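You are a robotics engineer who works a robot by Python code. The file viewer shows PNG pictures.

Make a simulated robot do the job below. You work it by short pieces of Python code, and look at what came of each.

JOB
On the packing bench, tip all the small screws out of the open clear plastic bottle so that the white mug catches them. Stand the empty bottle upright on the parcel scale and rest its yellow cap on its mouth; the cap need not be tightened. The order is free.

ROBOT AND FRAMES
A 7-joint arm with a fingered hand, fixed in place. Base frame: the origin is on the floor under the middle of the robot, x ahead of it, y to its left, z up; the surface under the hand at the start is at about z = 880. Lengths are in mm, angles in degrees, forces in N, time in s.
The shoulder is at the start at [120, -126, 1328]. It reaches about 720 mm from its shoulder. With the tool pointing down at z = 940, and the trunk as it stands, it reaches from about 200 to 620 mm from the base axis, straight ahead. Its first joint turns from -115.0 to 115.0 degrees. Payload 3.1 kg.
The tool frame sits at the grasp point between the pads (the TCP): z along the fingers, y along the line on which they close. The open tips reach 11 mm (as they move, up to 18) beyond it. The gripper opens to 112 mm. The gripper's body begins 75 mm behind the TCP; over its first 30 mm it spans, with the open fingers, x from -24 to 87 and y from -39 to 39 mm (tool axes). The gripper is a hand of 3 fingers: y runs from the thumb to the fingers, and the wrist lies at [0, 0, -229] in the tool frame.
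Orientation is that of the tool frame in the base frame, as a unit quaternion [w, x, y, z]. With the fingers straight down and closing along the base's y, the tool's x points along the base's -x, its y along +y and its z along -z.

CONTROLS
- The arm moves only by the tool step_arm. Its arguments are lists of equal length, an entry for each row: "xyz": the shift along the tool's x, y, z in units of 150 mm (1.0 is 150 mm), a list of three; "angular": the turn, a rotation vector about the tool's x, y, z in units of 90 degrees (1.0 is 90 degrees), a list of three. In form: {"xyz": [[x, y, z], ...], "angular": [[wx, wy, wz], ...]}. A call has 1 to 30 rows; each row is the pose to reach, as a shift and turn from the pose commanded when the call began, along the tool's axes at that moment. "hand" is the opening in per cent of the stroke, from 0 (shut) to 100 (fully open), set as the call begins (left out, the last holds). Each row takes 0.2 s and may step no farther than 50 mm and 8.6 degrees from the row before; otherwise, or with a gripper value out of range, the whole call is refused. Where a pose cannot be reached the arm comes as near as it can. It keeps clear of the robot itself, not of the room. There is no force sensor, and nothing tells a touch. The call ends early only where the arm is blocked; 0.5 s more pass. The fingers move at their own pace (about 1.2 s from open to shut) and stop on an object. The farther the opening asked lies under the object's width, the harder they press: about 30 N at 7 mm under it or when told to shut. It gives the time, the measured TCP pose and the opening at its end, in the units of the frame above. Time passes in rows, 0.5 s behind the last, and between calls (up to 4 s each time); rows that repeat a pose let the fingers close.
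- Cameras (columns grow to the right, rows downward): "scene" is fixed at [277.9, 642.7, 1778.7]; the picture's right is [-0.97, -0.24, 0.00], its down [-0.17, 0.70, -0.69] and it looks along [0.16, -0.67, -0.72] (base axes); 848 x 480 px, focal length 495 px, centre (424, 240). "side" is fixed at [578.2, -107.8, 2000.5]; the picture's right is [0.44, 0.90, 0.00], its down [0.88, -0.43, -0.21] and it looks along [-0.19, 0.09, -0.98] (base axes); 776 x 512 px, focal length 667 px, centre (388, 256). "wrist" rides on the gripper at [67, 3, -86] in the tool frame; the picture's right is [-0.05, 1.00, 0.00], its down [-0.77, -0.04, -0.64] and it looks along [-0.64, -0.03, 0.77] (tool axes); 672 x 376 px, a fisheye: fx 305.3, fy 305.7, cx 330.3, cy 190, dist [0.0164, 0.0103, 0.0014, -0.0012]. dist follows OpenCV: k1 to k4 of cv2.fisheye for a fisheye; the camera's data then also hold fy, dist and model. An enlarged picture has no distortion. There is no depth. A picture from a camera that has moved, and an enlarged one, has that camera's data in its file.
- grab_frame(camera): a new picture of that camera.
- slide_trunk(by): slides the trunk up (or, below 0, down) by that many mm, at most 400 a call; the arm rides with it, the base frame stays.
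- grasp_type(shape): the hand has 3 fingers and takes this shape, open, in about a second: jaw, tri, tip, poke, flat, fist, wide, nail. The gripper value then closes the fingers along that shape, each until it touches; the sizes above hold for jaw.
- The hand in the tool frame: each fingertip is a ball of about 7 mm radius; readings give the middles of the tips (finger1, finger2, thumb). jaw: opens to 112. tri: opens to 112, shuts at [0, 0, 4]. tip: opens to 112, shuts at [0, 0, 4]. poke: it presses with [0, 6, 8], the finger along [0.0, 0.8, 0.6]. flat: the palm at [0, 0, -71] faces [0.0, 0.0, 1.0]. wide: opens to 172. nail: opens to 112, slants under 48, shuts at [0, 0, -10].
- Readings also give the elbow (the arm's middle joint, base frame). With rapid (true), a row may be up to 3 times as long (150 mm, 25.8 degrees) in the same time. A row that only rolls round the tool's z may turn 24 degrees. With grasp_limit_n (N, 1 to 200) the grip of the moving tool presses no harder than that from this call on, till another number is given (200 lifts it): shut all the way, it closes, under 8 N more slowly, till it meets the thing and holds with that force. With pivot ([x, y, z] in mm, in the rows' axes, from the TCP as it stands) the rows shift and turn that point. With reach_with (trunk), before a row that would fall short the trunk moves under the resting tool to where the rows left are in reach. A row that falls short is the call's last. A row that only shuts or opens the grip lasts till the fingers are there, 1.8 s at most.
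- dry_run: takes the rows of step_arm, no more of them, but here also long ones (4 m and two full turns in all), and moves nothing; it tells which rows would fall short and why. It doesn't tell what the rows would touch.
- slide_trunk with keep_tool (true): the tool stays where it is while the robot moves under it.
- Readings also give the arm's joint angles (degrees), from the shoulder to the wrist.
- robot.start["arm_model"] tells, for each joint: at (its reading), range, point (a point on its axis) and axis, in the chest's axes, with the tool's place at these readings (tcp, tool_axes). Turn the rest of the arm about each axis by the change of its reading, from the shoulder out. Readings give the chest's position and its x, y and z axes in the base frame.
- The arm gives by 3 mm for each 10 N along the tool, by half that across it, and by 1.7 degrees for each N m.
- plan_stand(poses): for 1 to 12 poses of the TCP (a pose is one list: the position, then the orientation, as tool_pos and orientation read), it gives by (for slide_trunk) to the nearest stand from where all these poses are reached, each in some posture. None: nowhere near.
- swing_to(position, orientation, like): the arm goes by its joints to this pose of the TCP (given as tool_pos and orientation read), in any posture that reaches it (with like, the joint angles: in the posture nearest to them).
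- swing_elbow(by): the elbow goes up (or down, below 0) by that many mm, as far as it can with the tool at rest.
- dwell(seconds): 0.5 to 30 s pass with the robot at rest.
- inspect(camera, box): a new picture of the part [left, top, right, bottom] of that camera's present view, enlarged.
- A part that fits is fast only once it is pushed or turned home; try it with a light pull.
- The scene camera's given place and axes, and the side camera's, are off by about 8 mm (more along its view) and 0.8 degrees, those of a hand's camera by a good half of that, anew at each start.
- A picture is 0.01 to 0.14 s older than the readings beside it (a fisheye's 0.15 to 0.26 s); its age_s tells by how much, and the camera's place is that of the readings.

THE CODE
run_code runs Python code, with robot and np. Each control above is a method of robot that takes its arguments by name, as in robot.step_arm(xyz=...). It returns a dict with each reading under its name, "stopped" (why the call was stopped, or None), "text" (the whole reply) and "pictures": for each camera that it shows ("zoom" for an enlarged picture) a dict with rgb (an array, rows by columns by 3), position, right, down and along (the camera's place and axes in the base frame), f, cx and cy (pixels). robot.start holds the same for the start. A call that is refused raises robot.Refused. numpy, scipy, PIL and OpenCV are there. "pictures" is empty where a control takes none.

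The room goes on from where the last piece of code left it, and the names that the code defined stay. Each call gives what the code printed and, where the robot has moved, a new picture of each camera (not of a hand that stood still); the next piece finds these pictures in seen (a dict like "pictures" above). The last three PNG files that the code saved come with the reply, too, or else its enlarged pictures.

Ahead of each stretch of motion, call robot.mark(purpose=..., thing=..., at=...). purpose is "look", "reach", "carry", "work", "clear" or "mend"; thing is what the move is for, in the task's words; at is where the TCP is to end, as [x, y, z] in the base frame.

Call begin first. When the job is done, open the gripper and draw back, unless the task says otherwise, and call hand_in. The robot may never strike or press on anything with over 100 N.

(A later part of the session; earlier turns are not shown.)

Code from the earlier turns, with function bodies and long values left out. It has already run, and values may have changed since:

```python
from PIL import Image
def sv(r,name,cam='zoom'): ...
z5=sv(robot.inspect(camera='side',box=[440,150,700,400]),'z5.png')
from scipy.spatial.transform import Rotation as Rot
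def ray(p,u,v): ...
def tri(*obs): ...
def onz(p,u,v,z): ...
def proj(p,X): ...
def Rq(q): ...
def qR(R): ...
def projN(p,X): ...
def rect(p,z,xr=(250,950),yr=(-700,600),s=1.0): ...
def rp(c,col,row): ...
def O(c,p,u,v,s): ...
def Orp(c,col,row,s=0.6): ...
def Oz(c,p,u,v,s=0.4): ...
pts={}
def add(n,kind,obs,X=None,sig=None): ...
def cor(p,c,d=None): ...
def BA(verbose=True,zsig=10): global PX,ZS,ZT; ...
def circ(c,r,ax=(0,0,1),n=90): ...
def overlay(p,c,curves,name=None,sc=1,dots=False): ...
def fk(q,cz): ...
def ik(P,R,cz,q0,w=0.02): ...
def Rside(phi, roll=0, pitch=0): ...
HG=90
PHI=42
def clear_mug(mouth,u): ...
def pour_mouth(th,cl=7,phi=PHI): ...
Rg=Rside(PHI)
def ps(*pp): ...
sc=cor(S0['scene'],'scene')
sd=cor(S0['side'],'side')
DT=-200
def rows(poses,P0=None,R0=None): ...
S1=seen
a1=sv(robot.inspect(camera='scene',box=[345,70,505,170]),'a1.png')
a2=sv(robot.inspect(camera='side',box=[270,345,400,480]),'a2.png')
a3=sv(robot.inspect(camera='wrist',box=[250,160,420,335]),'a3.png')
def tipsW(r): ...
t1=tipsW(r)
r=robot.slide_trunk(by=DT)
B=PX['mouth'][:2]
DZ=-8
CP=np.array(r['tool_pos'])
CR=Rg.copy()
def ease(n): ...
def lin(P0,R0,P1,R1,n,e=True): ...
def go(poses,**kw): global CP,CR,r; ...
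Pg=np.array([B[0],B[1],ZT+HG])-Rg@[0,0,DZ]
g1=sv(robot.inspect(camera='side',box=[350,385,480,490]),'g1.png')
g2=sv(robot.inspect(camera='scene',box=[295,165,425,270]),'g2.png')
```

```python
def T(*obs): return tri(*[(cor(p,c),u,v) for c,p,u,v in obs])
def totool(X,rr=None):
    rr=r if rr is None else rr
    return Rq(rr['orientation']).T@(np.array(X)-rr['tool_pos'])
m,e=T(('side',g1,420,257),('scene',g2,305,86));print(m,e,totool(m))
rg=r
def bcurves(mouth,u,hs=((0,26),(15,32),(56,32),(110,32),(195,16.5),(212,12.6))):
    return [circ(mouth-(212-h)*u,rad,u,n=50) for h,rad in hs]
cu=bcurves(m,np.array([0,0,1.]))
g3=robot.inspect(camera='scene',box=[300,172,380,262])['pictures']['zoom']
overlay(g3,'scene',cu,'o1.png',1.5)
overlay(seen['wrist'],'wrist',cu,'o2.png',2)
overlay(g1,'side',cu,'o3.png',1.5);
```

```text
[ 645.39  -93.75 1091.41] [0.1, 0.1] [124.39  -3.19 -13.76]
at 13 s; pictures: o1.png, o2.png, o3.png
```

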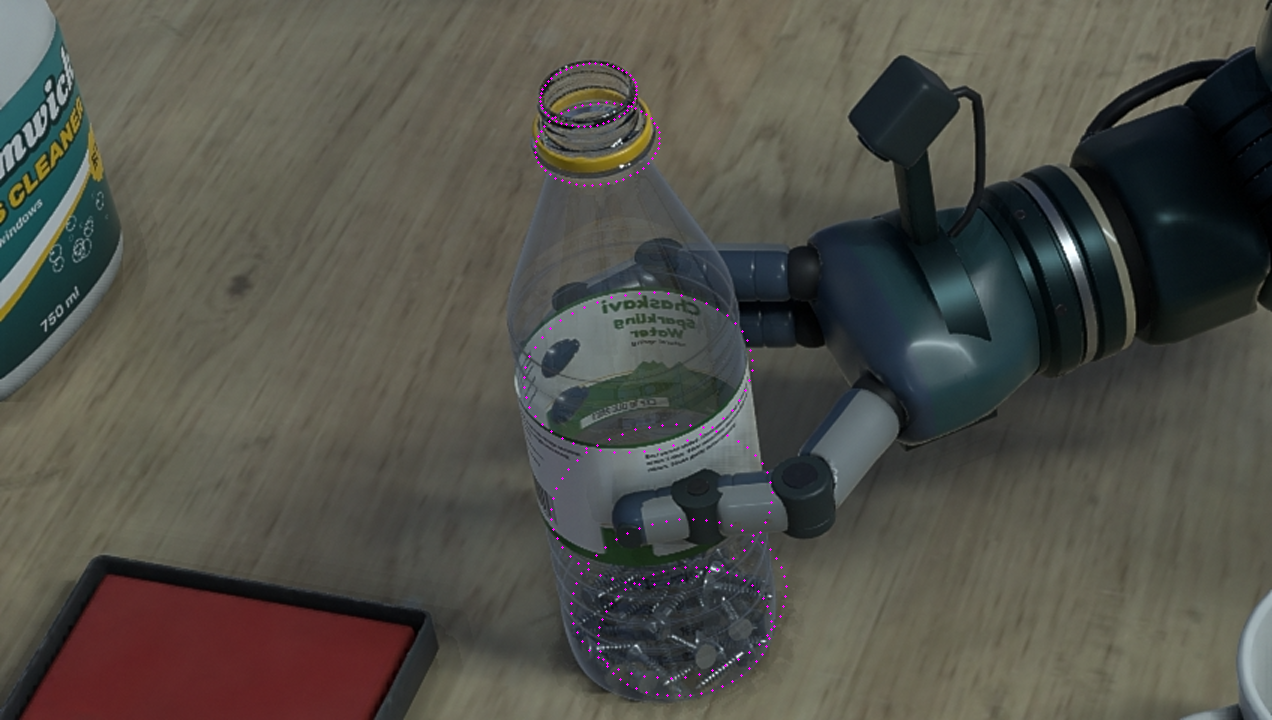

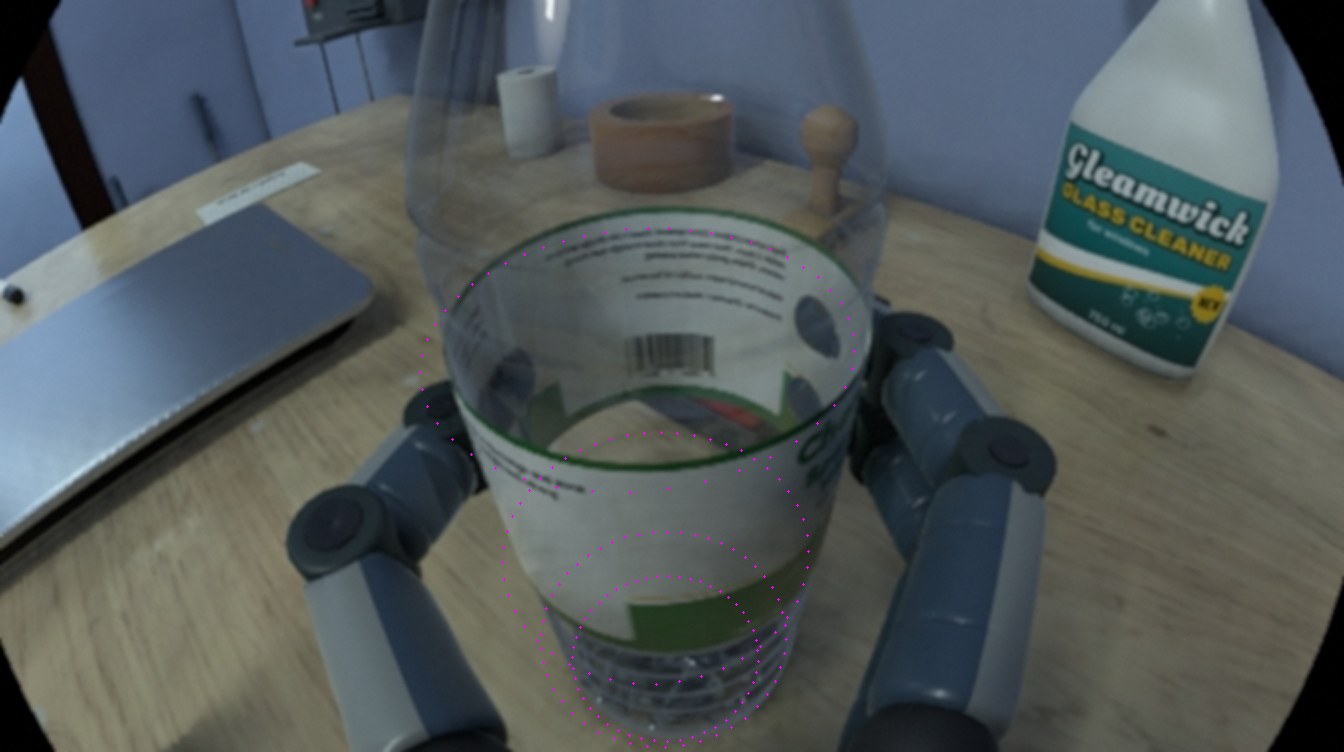

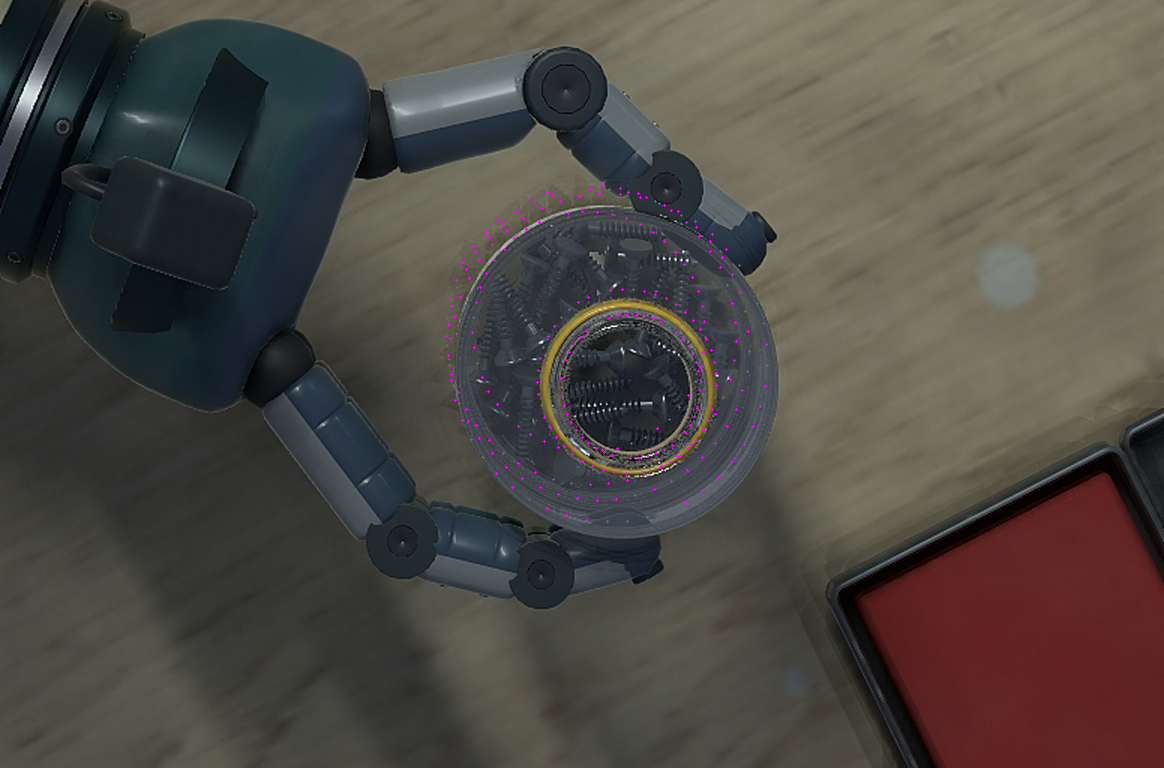

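```python
CP=np.array(r['tool_pos'])
mouth_t=totool(m)
def pour_pose(th,cl=7,dz=0):
    mm,s,z=pour_mouth(th,cl);R=Rside(PHI,-th);return mm+[0,0,dz]-R@mouth_t,R
Pe,Re=pour_pose(78,dz=8)
N=18;poses=[]
sm=lambda x:(lambda t:t*t*(3-2*t))(np.clip(x,0,1))
for i in range(1,N+1):
    t=i/N;a=sm((t-0.12)/0.88);th=78*a
    P=CP+(Pe-CP)*a;P[2]=CP[2]+(1004-CP[2])*sm(t/0.33)+(Pe[2]-1004)*sm((t-.5)/.5)
    R=Rside(PHI,-th);poses.append((P,R))
    print(i,P.round(),round(th),round(clear_mug(P+R@mouth_t,R[:,0])),end=' | ')
d=robot.dry_run(**rows(poses));print(d['text'])
robot.mark(purpose='carry',thing='clear plastic bottle to the white mug',at=[float(v) for v in Pe])
go(poses);print(r['fingertips'])
p1=sv(robot.inspect(camera='side',box=[320,245,450,430]),'p1.png')
p2=sv(robot.inspect(camera='scene',box=[350,170,480,290]),'p2.png')
mp=np.array(r['tool_pos'])+Rq(r['orientation'])@mouth_t
print(mp,proj(cor(p1,'side'),mp),proj(cor(p2,'scene'),mp))
```

```text
1 [658. -87. 970.] 0 159 | 2 [658. -87. 977.] 0 159 | 3 [656. -87. 986.] 1 158 | 4 [652. -89. 995.] 3 155 | 5 [ 646.  -91. 1002.] 7 150 | 6 [ 637.  -95. 1004.] 12 143 | 7 [ 627.  -99. 1004.] 17 134 | 8 [ 615. -103. 1004.] 24 122 | 9 [ 603. -108. 1004.] 31 108 | 10 [ 590. -112. 1004.] 38 94 | 11 [ 577. -117. 1002.] 46 79 | 12 [ 564. -122. 1001.] 53 65 | 13 [ 552. -127.  999.] 60 52 | 14 [ 542. -131.  997.] 66 40 | 15 [ 533. -134.  995.] 71 29 | 16 [ 526. -136.  993.] 75 21 | 17 [ 521. -138.  992.] 77 16 | 18 [ 520. -139.  992.] 78 14 | every row is in reach
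fingertips at the last pose, as now bent (base frame): [[520.0, -134.0, 1024.0], [533.0, -149.0, 1020.0], [517.0, -132.0, 960.0]]
t 17.3 stopped None pos [519.5, -139.8, 990.8] err [-0.18 -1.05 -0.7 ] rot [ 0.37  0.29 -0.21] grip 49.6 q [59.4, -21.1, 65.8, 110.7, -80.1, -89.4, 15.7]
[[10.7, 30.0, 4.1], [-10.8, 30.0, 3.5], [0.4, -33.8, 3.3]]
[ 427.84  -57.91 1014.53] [363.36 122.9 ] [488.55 270.82]
at 18 s; pictures: scene, wrist, side, p1.png, p2.png
```

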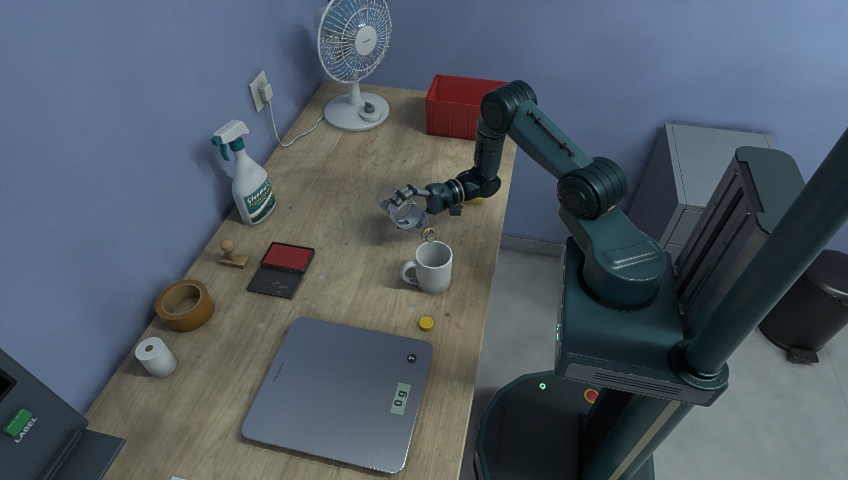

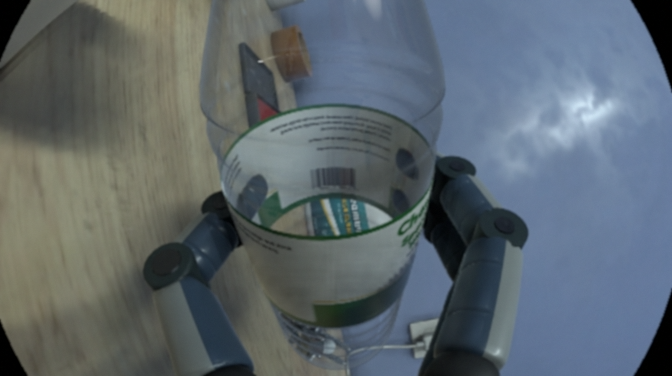

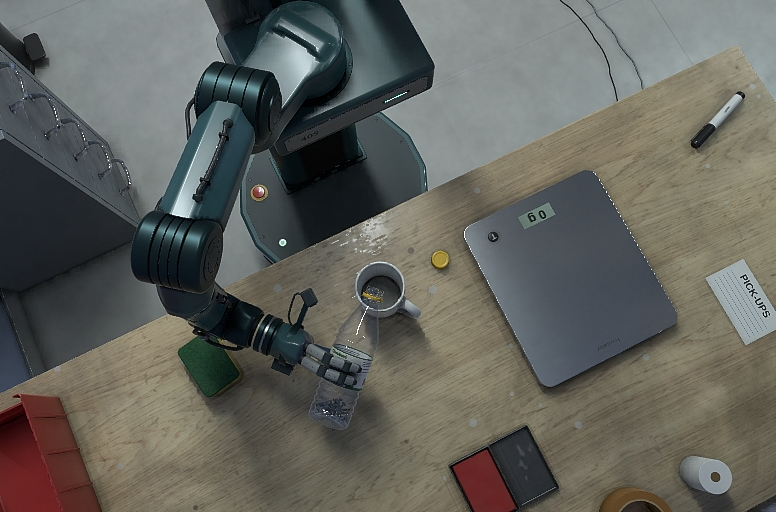

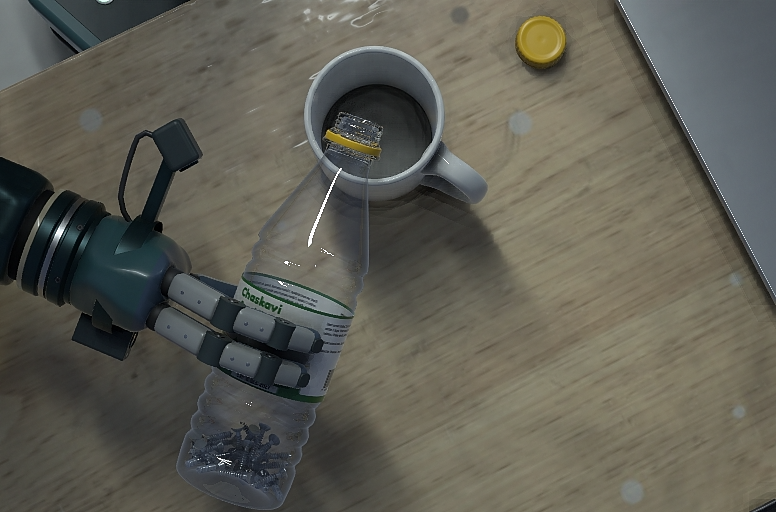

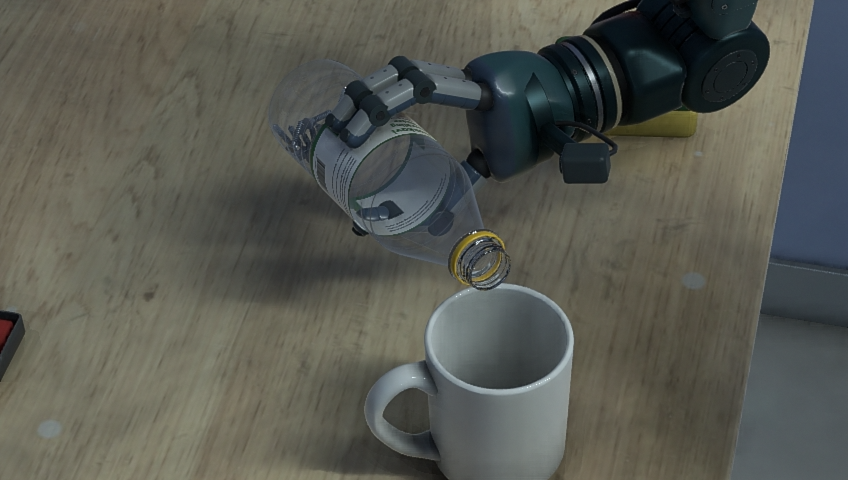

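```python
m,e=T(('side',p1,360,119),('scene',p2,488,268));print(m,e,totool(m),mouth_t)
mouth_t=totool(m)
def pour_rows(ths,dzs=None,cl=7):
    out=[]
    # smooth mouth height from a fitted table
    tt=np.arange(75,181,5.);zz=[pour_mouth(t,cl)[0][2] for t in tt]
    for i,th in enumerate(ths):
        mm=pour_mouth(th,cl)[0];mm[2]=np.interp(th,tt,zz)+(0 if dzs is None else dzs[i]);R=Rside(PHI,-th);out.append((mm-R@mouth_t,R))
    return out
ths=list(np.linspace(81,100,6))+list(np.linspace(101.5,125,18))
dzs=[6,4,2]+[0]*21
poses=pour_rows(ths,dzs)
robot.mark(purpose='work',thing='tip the screws into the white mug',at=[float(v) for v in poses[-1][0]])
go(poses)
def look():
    global p1,p2
    p1=sv(robot.inspect(camera='side',box=[320,245,450,400]),'p1.png')
    p2=sv(robot.inspect(camera='scene',box=[370,160,480,300]),'p2.png')
    mp=np.array(r['tool_pos'])+Rq(r['orientation'])@mouth_t
    print(mp,proj(cor(p1,'side'),mp),proj(cor(p2,'scene'),mp))
look()
```

```text
[ 426.81  -58.27 1016.93] [1.4, 1.4] [125.31  -0.94 -14.76] [124.39  -3.19 -13.76]
t 22.8 stopped None pos [502.9, -120.8, 1056.8] err [-0.75 -1.34  0.42] rot [ 0.37  0.13 -0.14] grip 49.1 q [62.7, -27.3, 49.2, 125.3, -77.3, -89.0, -29.5]
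[423.62 -54.13 984.76] [363.36 145.31] [450.05 304.47]
at 23 s; pictures: scene, wrist, side, p1.png, p2.png
```

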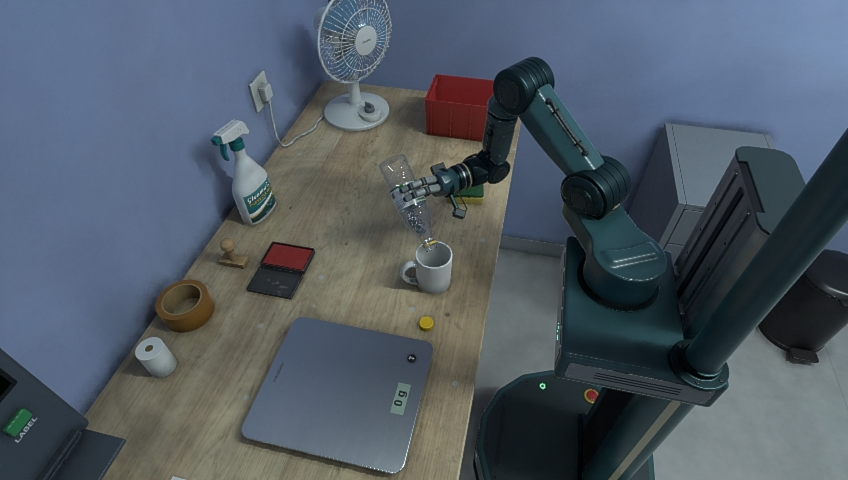

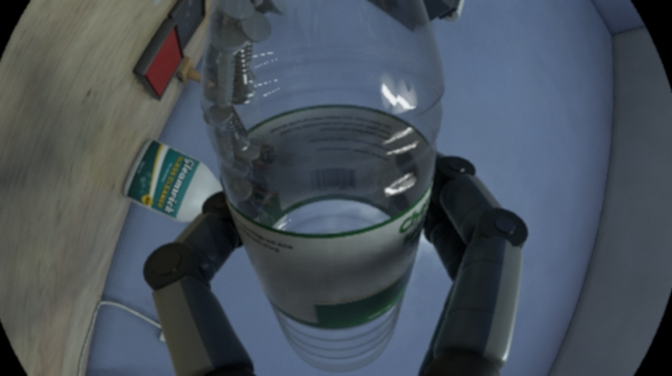

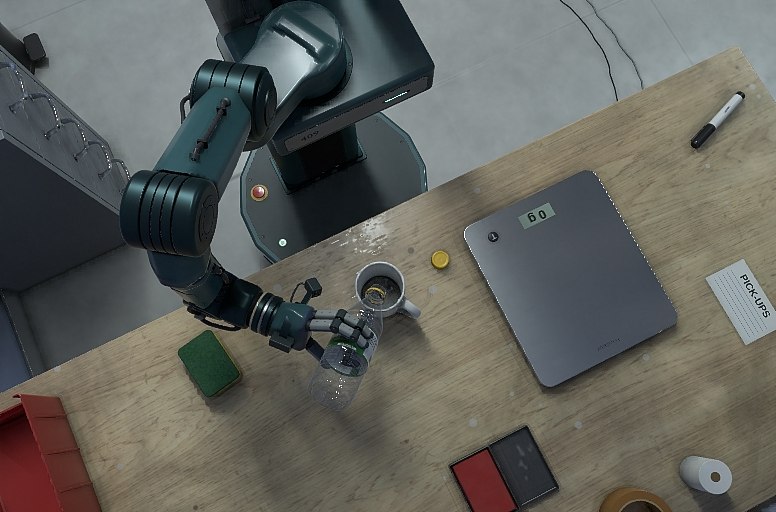

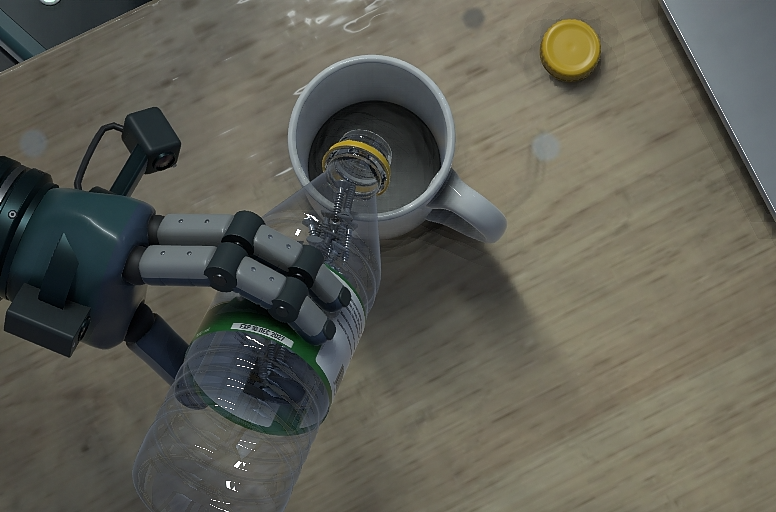

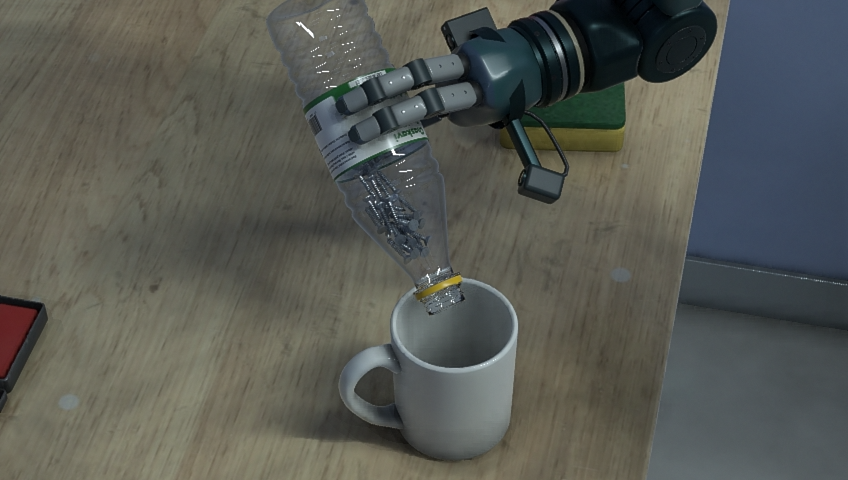

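```python
poses=pour_rows(list(np.linspace(125.8,148,28)))
robot.mark(purpose='work',thing='tip the screws into the white mug',at=[float(v) for v in poses[-1][0]])
go(poses);look()
```

```text
t 29.7 stopped None pos [474.1, -90.9, 1071.8] err [-2.56 -1.42  0.7 ] rot [ 0.03  0.09 -0.18] grip 49.0 q [66.3, -35.0, 42.0, 137.1, -73.1, -89.7, -57.2]
[419.19 -51.78 965.15] [364.6  141.51] [455.83 329.09]
at 30 s; pictures: scene, wrist, side, p1.png, p2.png
```

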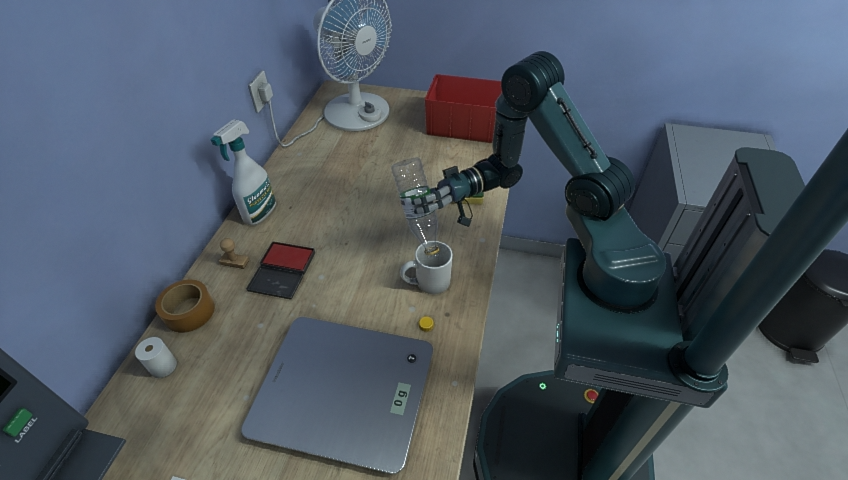

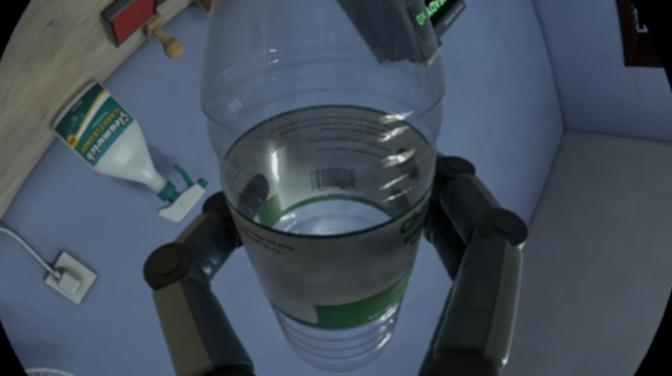

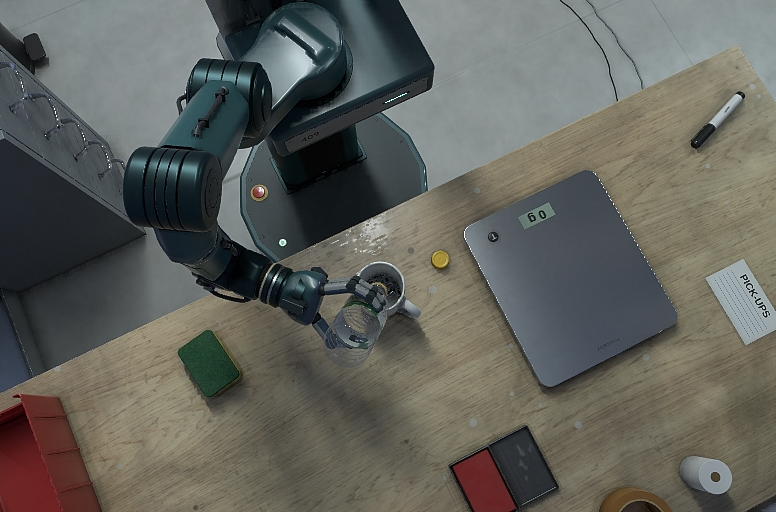

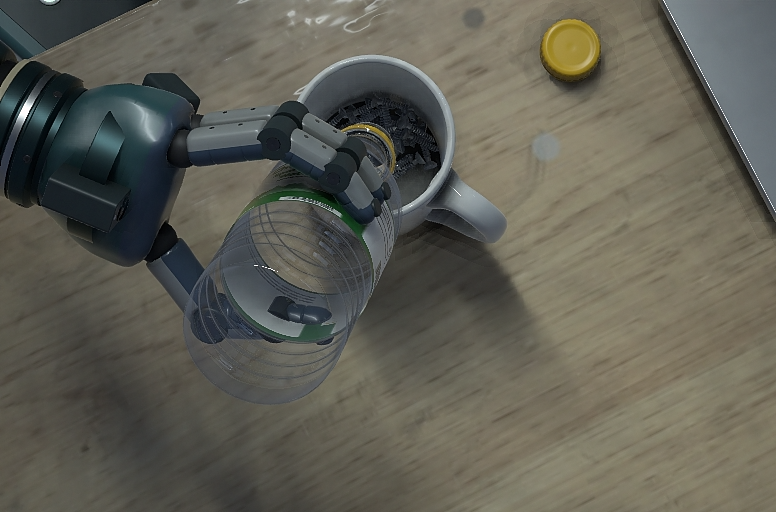

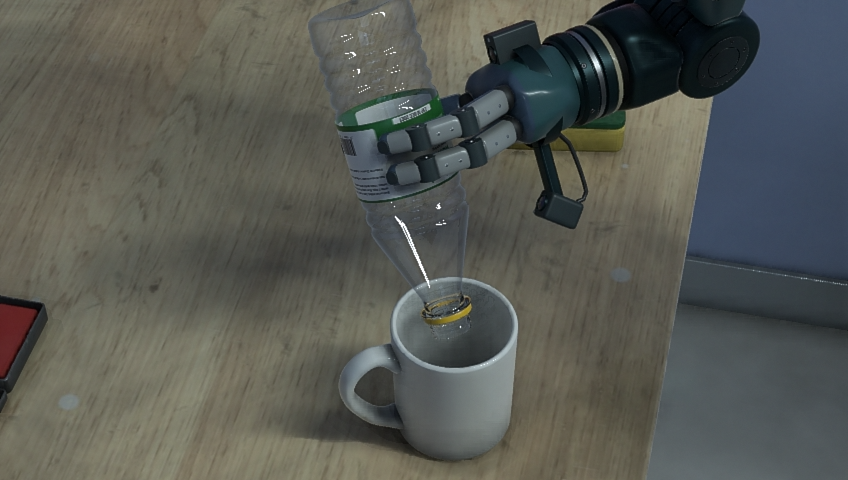

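```python
e1=sv(robot.inspect(camera='scene',box=[395,200,465,275]),'e1.png')
e2=sv(robot.inspect(camera='side',box=[325,275,410,370]),'e2.png')
e3=sv(robot.inspect(camera='wrist',box=[180,0,480,376]),'e3.png')
```

```text
at 30 s; pictures: e1.png, e2.png, e3.png
```

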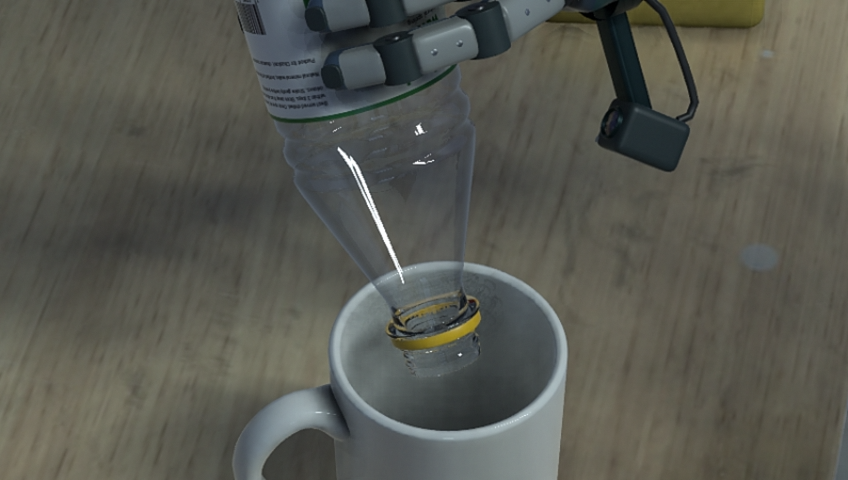

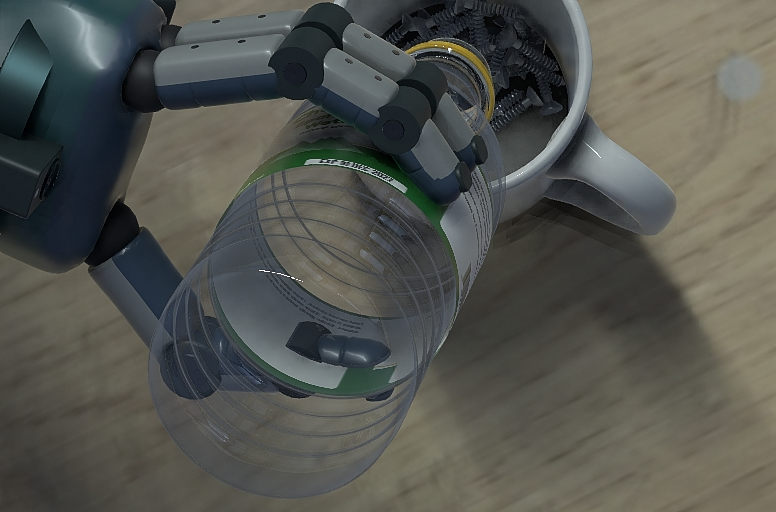

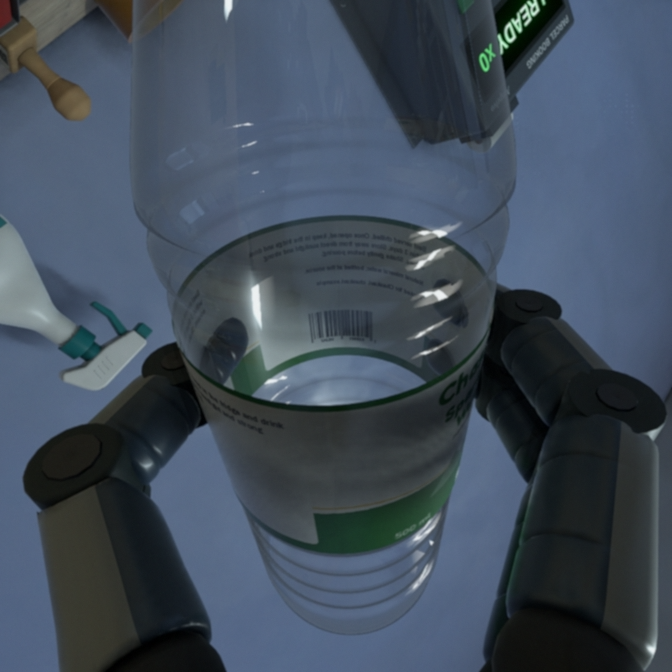

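```python
from scipy.interpolate import PchipInterpolator
z5c=cor(z5,'side')
cs=[onz(z5c,u,v,ZS) for u,v in((165,160),(432,34),(615,352),(336,495))];print(cs,np.mean(cs,0))
SB=np.array([538,249.])
Pab=np.array([*SB,ZS+87+22])-Rg@[0,0,-12]
CP=np.array(r['tool_pos'])
way=[(0,CP,148),(0.16,CP+[18,-19,18],130),(0.38,np.array([520,-105,1092.]),85),(0.62,np.array([540,40,1085.]),25),(0.82,np.array([546,200,1062.]),2),(1,Pab,0)]
tt=[w[0] for w in way];Y=np.array([[*w[1],w[2]] for w in way]);F=PchipInterpolator(tt,Y)
N=30;poses=[]
for i in range(1,N+1):
    t=i/N;s=0.7*t+0.3*sm(t);y=F(s);R=Rside(PHI,-y[3]);poses.append((y[:3],R))
    print(y.round(),round(clear_mug(y[:3]+R@mouth_t,R[:,0])),end='|')
print(np.max([np.linalg.norm(poses[i+1][0]-poses[i][0]) for i in range(N-1)]))
print(robot.dry_run(**rows(poses))['text'])
```

```text
[array([378.87, 123.79, 903.5 ]), array([380.07, 377.77, 903.5 ]), array([680.09, 376.78, 903.5 ]), array([681.03, 120.16, 903.5 ])] [530.02 249.62 903.5 ]
[ 477.  -95. 1076.  146.] 8|[ 480. -100. 1080.  144.] 10|[ 483. -104. 1083.  141.] 15|[ 486. -107. 1087.  137.] 21|[ 490. -109. 1089.  133.] 28|[ 493. -110. 1090.  128.] 37|[ 498. -110. 1091.  123.] 46|[ 502. -109. 1091.  116.] 55|[ 507. -109. 1091.  109.] 66|[ 512. -108. 1092.  101.] 77|[ 517. -106. 1092.   92.] 85|[ 521. -105. 1092.   84.] 92|[ 524.  -96. 1092.   74.] 99|[ 528.  -77. 1091.   64.] 100|[ 532.  -52. 1090.   53.] 94|[ 535.  -23. 1089.   43.] 83|[ 538.    8. 1087.   33.] 76|[ 540.   36. 1085.   26.] 78|[ 541.   65. 1083.   20.] 88|[ 543.   97. 1080.   14.] 107|[ 544.  131. 1076.    9.] 132|[ 545.  161. 1071.    6.] 158|[ 546.  187. 1066.    3.] 181|[ 546.  204. 1060.    2.] 197|[ 546.  218. 1054.    1.] 209|[ 547.  230. 1046.    1.] 221|[ 547.  240. 1038.    0.] 230|[ 547.  248. 1030.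    0.] 238|[ 547.  254. 1021.    0.] 243|[ 547.  257. 1013.   -0.] 246|33.696849850126696
every row is in reach
fingertips at the last pose, as now bent (base frame): [[572.0, 238.0, 1022.0], [572.0, 238.0, 1002.0], [529.0, 284.0, 1012.0]]
at 30 s; pictures: scene, wrist, side
```

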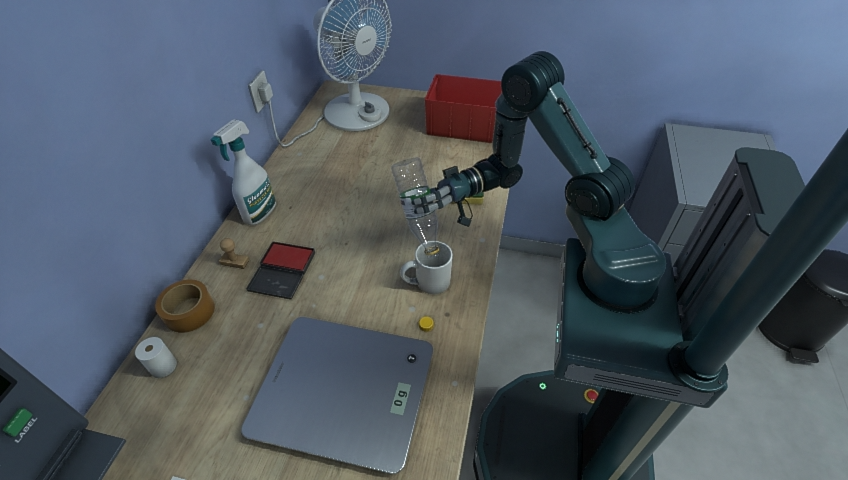

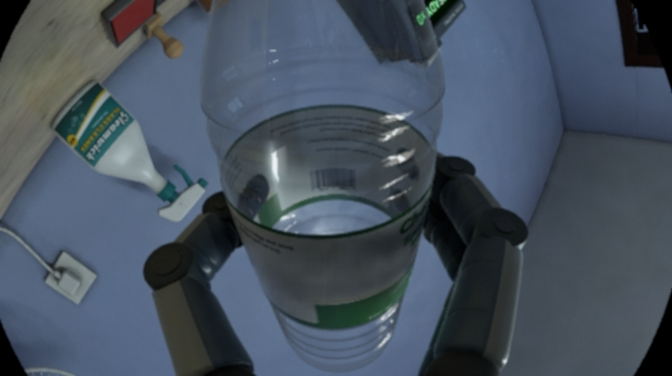

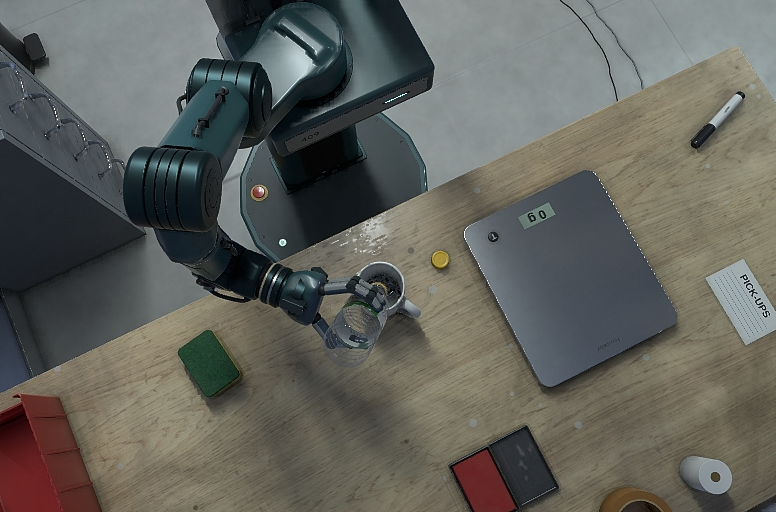

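```python
robot.mark(purpose='carry',thing='empty bottle to the parcel scale',at=[float(v) for v in Pab-[0,0,22]])
go(poses);print(r['fingertips'])
mp=np.array(r['tool_pos'])+Rq(r['orientation'])@mouth_t
def zoomat(cam,X,w,h=None,name=None):
    h=w if h is None else h
    p=robot.grab_frame(camera=cam)['pictures'][cam]
    u,v=proj(cor(p,cam),X);H,W=p['rgb'].shape[:2]
    u=np.clip(u,w/2,W-w/2);v=np.clip(v,h/2,H-h/2)
    z=robot.inspect(camera=cam,box=[int(u-w/2),int(v-h/2),int(u+w/2),int(v+h/2)])['pictures']['zoom']
    if name: Image.fromarray(z['rgb']).save(name)
    return z
h1=zoomat('scene',mp-[0,0,100],130,130,'h1.png');h2=zoomat('side',mp-[0,0,100],110,110,'h2.png')
print(proj(cor(h1,'scene'),mp),proj(cor(h2,'side'),mp))
```

```text
Traceback (most recent call last):
  File "code22", line 2, in <module>
    go(poses);print(r['fingertips'])
    ~~^^^^^^^
  File "code15", line 13, in go
    r=robot.step_arm(**rows(poses),**kw)
Refused: row 13 steps farther than a row can; nothing moved
at 30 s; pictures: scene, wrist, side
```

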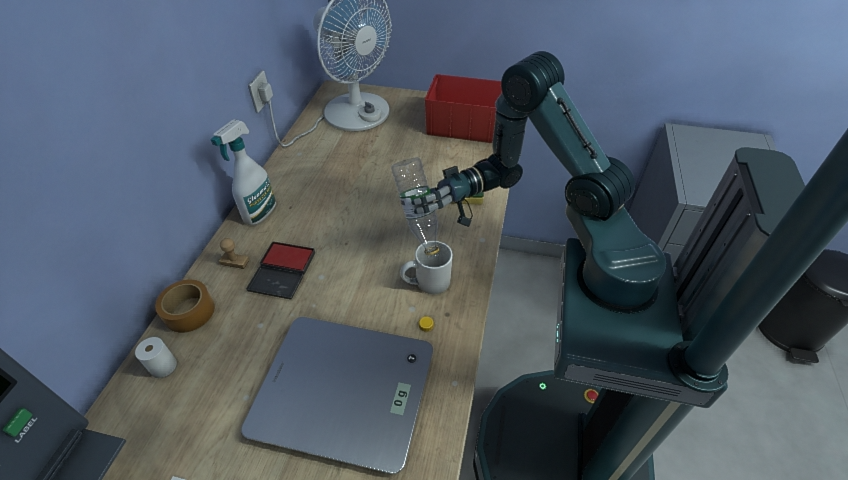

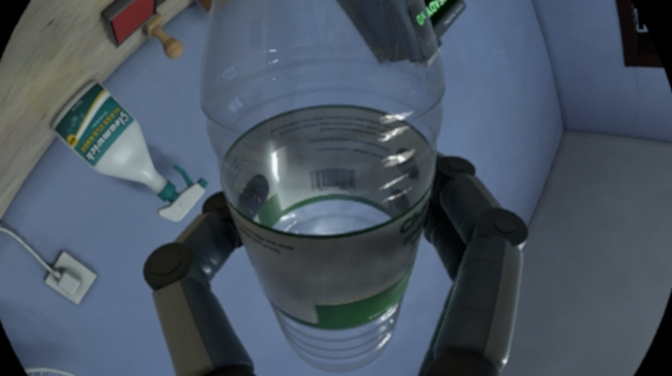

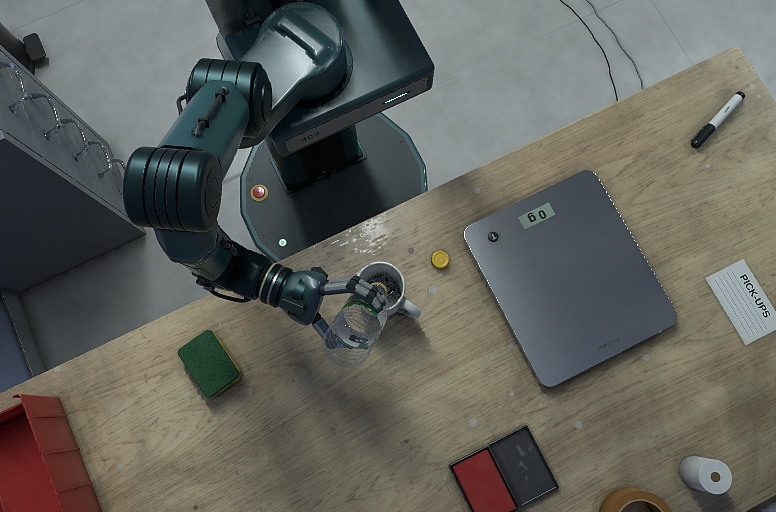

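```python
thl=[148]+[F(0.7*i/N+0.3*sm(i/N))[3] for i in range(1,N+1)]
for i in range(1,N+1): thl[i]=max(thl[i],thl[i-1]-8.2)
poses=[(poses[i][0],Rside(PHI,-thl[i+1])) for i in range(N)]
print(np.round(thl),[round(clear_mug(P+R@mouth_t,R[:,0])) for P,R in poses])
def zoomat(cam,X,w,h=None,name=None):
    h=w if h is None else h
    p=robot.grab_frame(camera=cam)['pictures'][cam]
    u,v=proj(cor(p,cam),X);H,W=p['rgb'].shape[:2]
    u=np.clip(u,w/2,W-w/2);v=np.clip(v,h/2,H-h/2)
    z=robot.inspect(camera=cam,box=[int(u-w/2),int(v-h/2),int(u+w/2),int(v+h/2)])['pictures']['zoom']
    if name: Image.fromarray(z['rgb']).save(name)
    return z
assert abs(thl[-1])<0.1
go(poses);print(r['fingertips'])
mp=np.array(r['tool_pos'])+Rq(r['orientation'])@mouth_t
h1=zoomat('scene',mp-[0,0,100],130,130,'h1.png');h2=zoomat('side',mp-[0,0,100],110,110,'h2.png')
print(proj(cor(h1,'scene'),mp),proj(cor(h2,'side'),mp))
```

```text
[148. 146. 144. 141. 137. 133. 128. 123. 116. 109. 101.  92.  84.  76.  68.  60.  51.  43.  35.  27.  19.  10.   6.   3.   2.   1.   1.   0.   0.
   0.  -0.] [8, 10, 15, 21, 28, 37, 46, 55, 66, 77, 85, 92, 98, 100, 97, 91, 85, 84, 90, 107, 132, 158, 181, 197, 209, 221, 230, 238, 243, 246]
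t 36.9 stopped None pos [550.0, 257.0, 1013.1] err [ 3.08 -0.03  0.6 ] rot [-0.39  0.11  0.07] grip 48.5 q [22.4, -62.0, 58.2, 123.4, -2.4, -91.4, 89.7]
[[10.7, 30.0, 4.1], [-10.8, 30.0, 3.5], [-0.3, -32.4, 3.0]]
[392.54 116.87] [493.16 190.24]
at 37 s; pictures: scene, wrist, side, h1.png, h2.png
```

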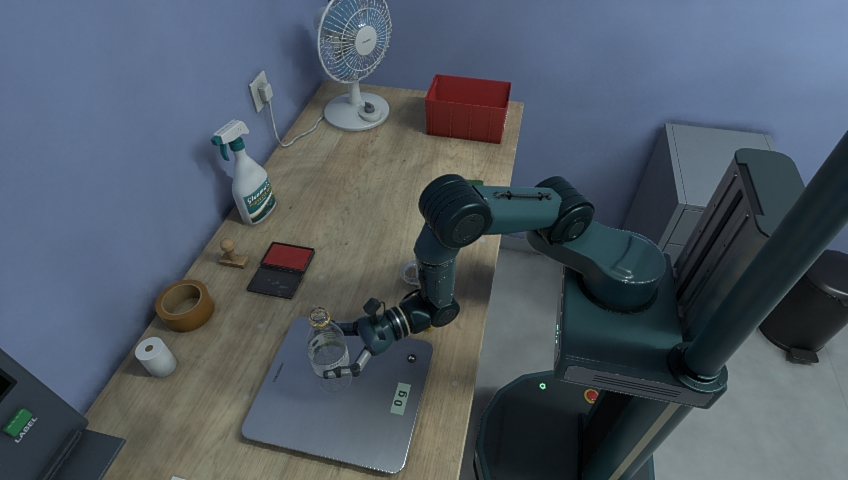

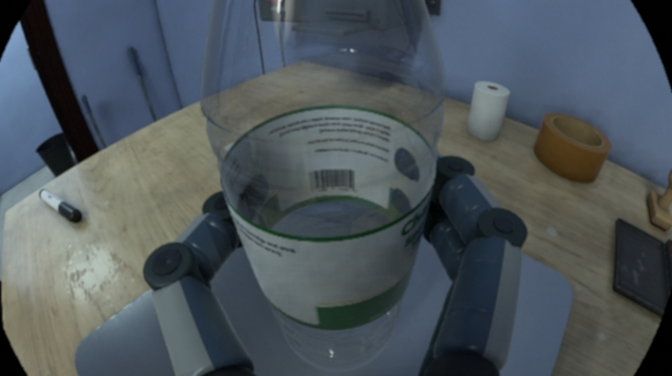

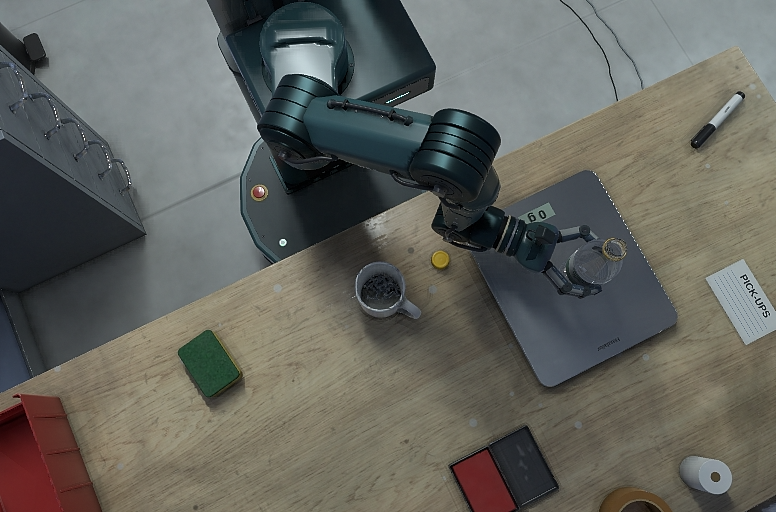

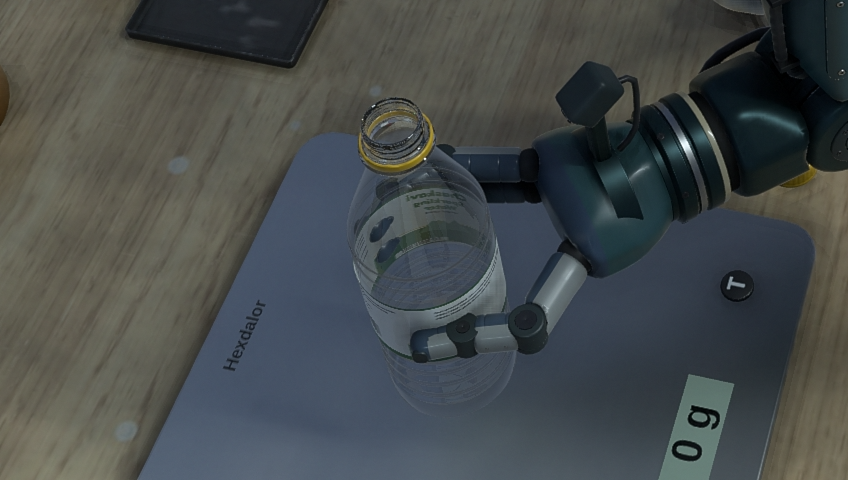

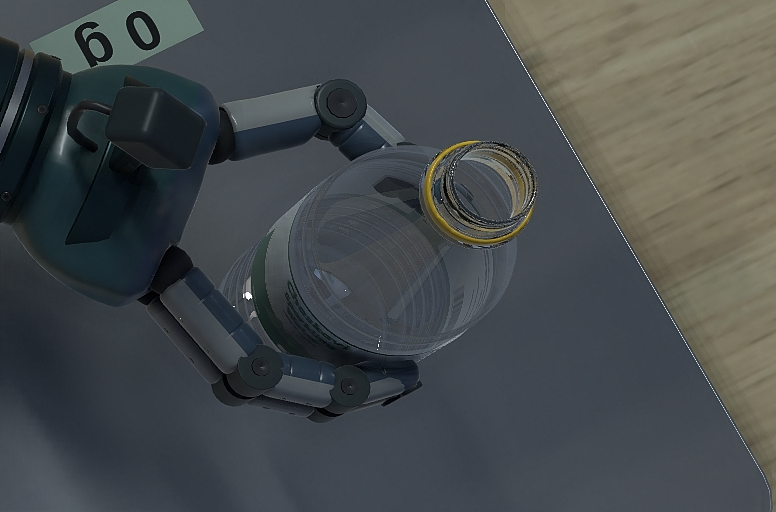

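```python
m,e=T(('scene',h1,392,119),('side',h2,493,184));print(m,e,totool(m))
def stretch(p,lo=2,hi=99.5):
    q=dict(p);a=p['rgb'].astype(float);l,h=np.percentile(a,[lo,hi]);q['rgb']=np.clip((a-l)/(h-l)*255*1.3,0,255).astype(np.uint8);return q
Rm=Rq(r['orientation'])
u=Rm@np.array([1,-0.008,-0.022]);u/=np.linalg.norm(u);print(u)
cu=bcurves(m,u,((0,27),(12,32),(135,32),(197,16.5),(212,12.6)))
h1=zoomat('scene',mp-[0,0,100],95,95)
overlay(stretch(h1),'scene',cu,'o1.png',1.8)
overlay(stretch(h2),'side',cu,'o2.png',1.5)
overlay(seen['wrist'],'wrist',cu,'o3.png',2);
```

```text
[ 537.68  249.7  1138.85] [0.7, 0.7] [125.67  -2.36 -14.79]
[-0.02 -0.    1.  ]
at 37 s; pictures: o1.png, o2.png, o3.png
```

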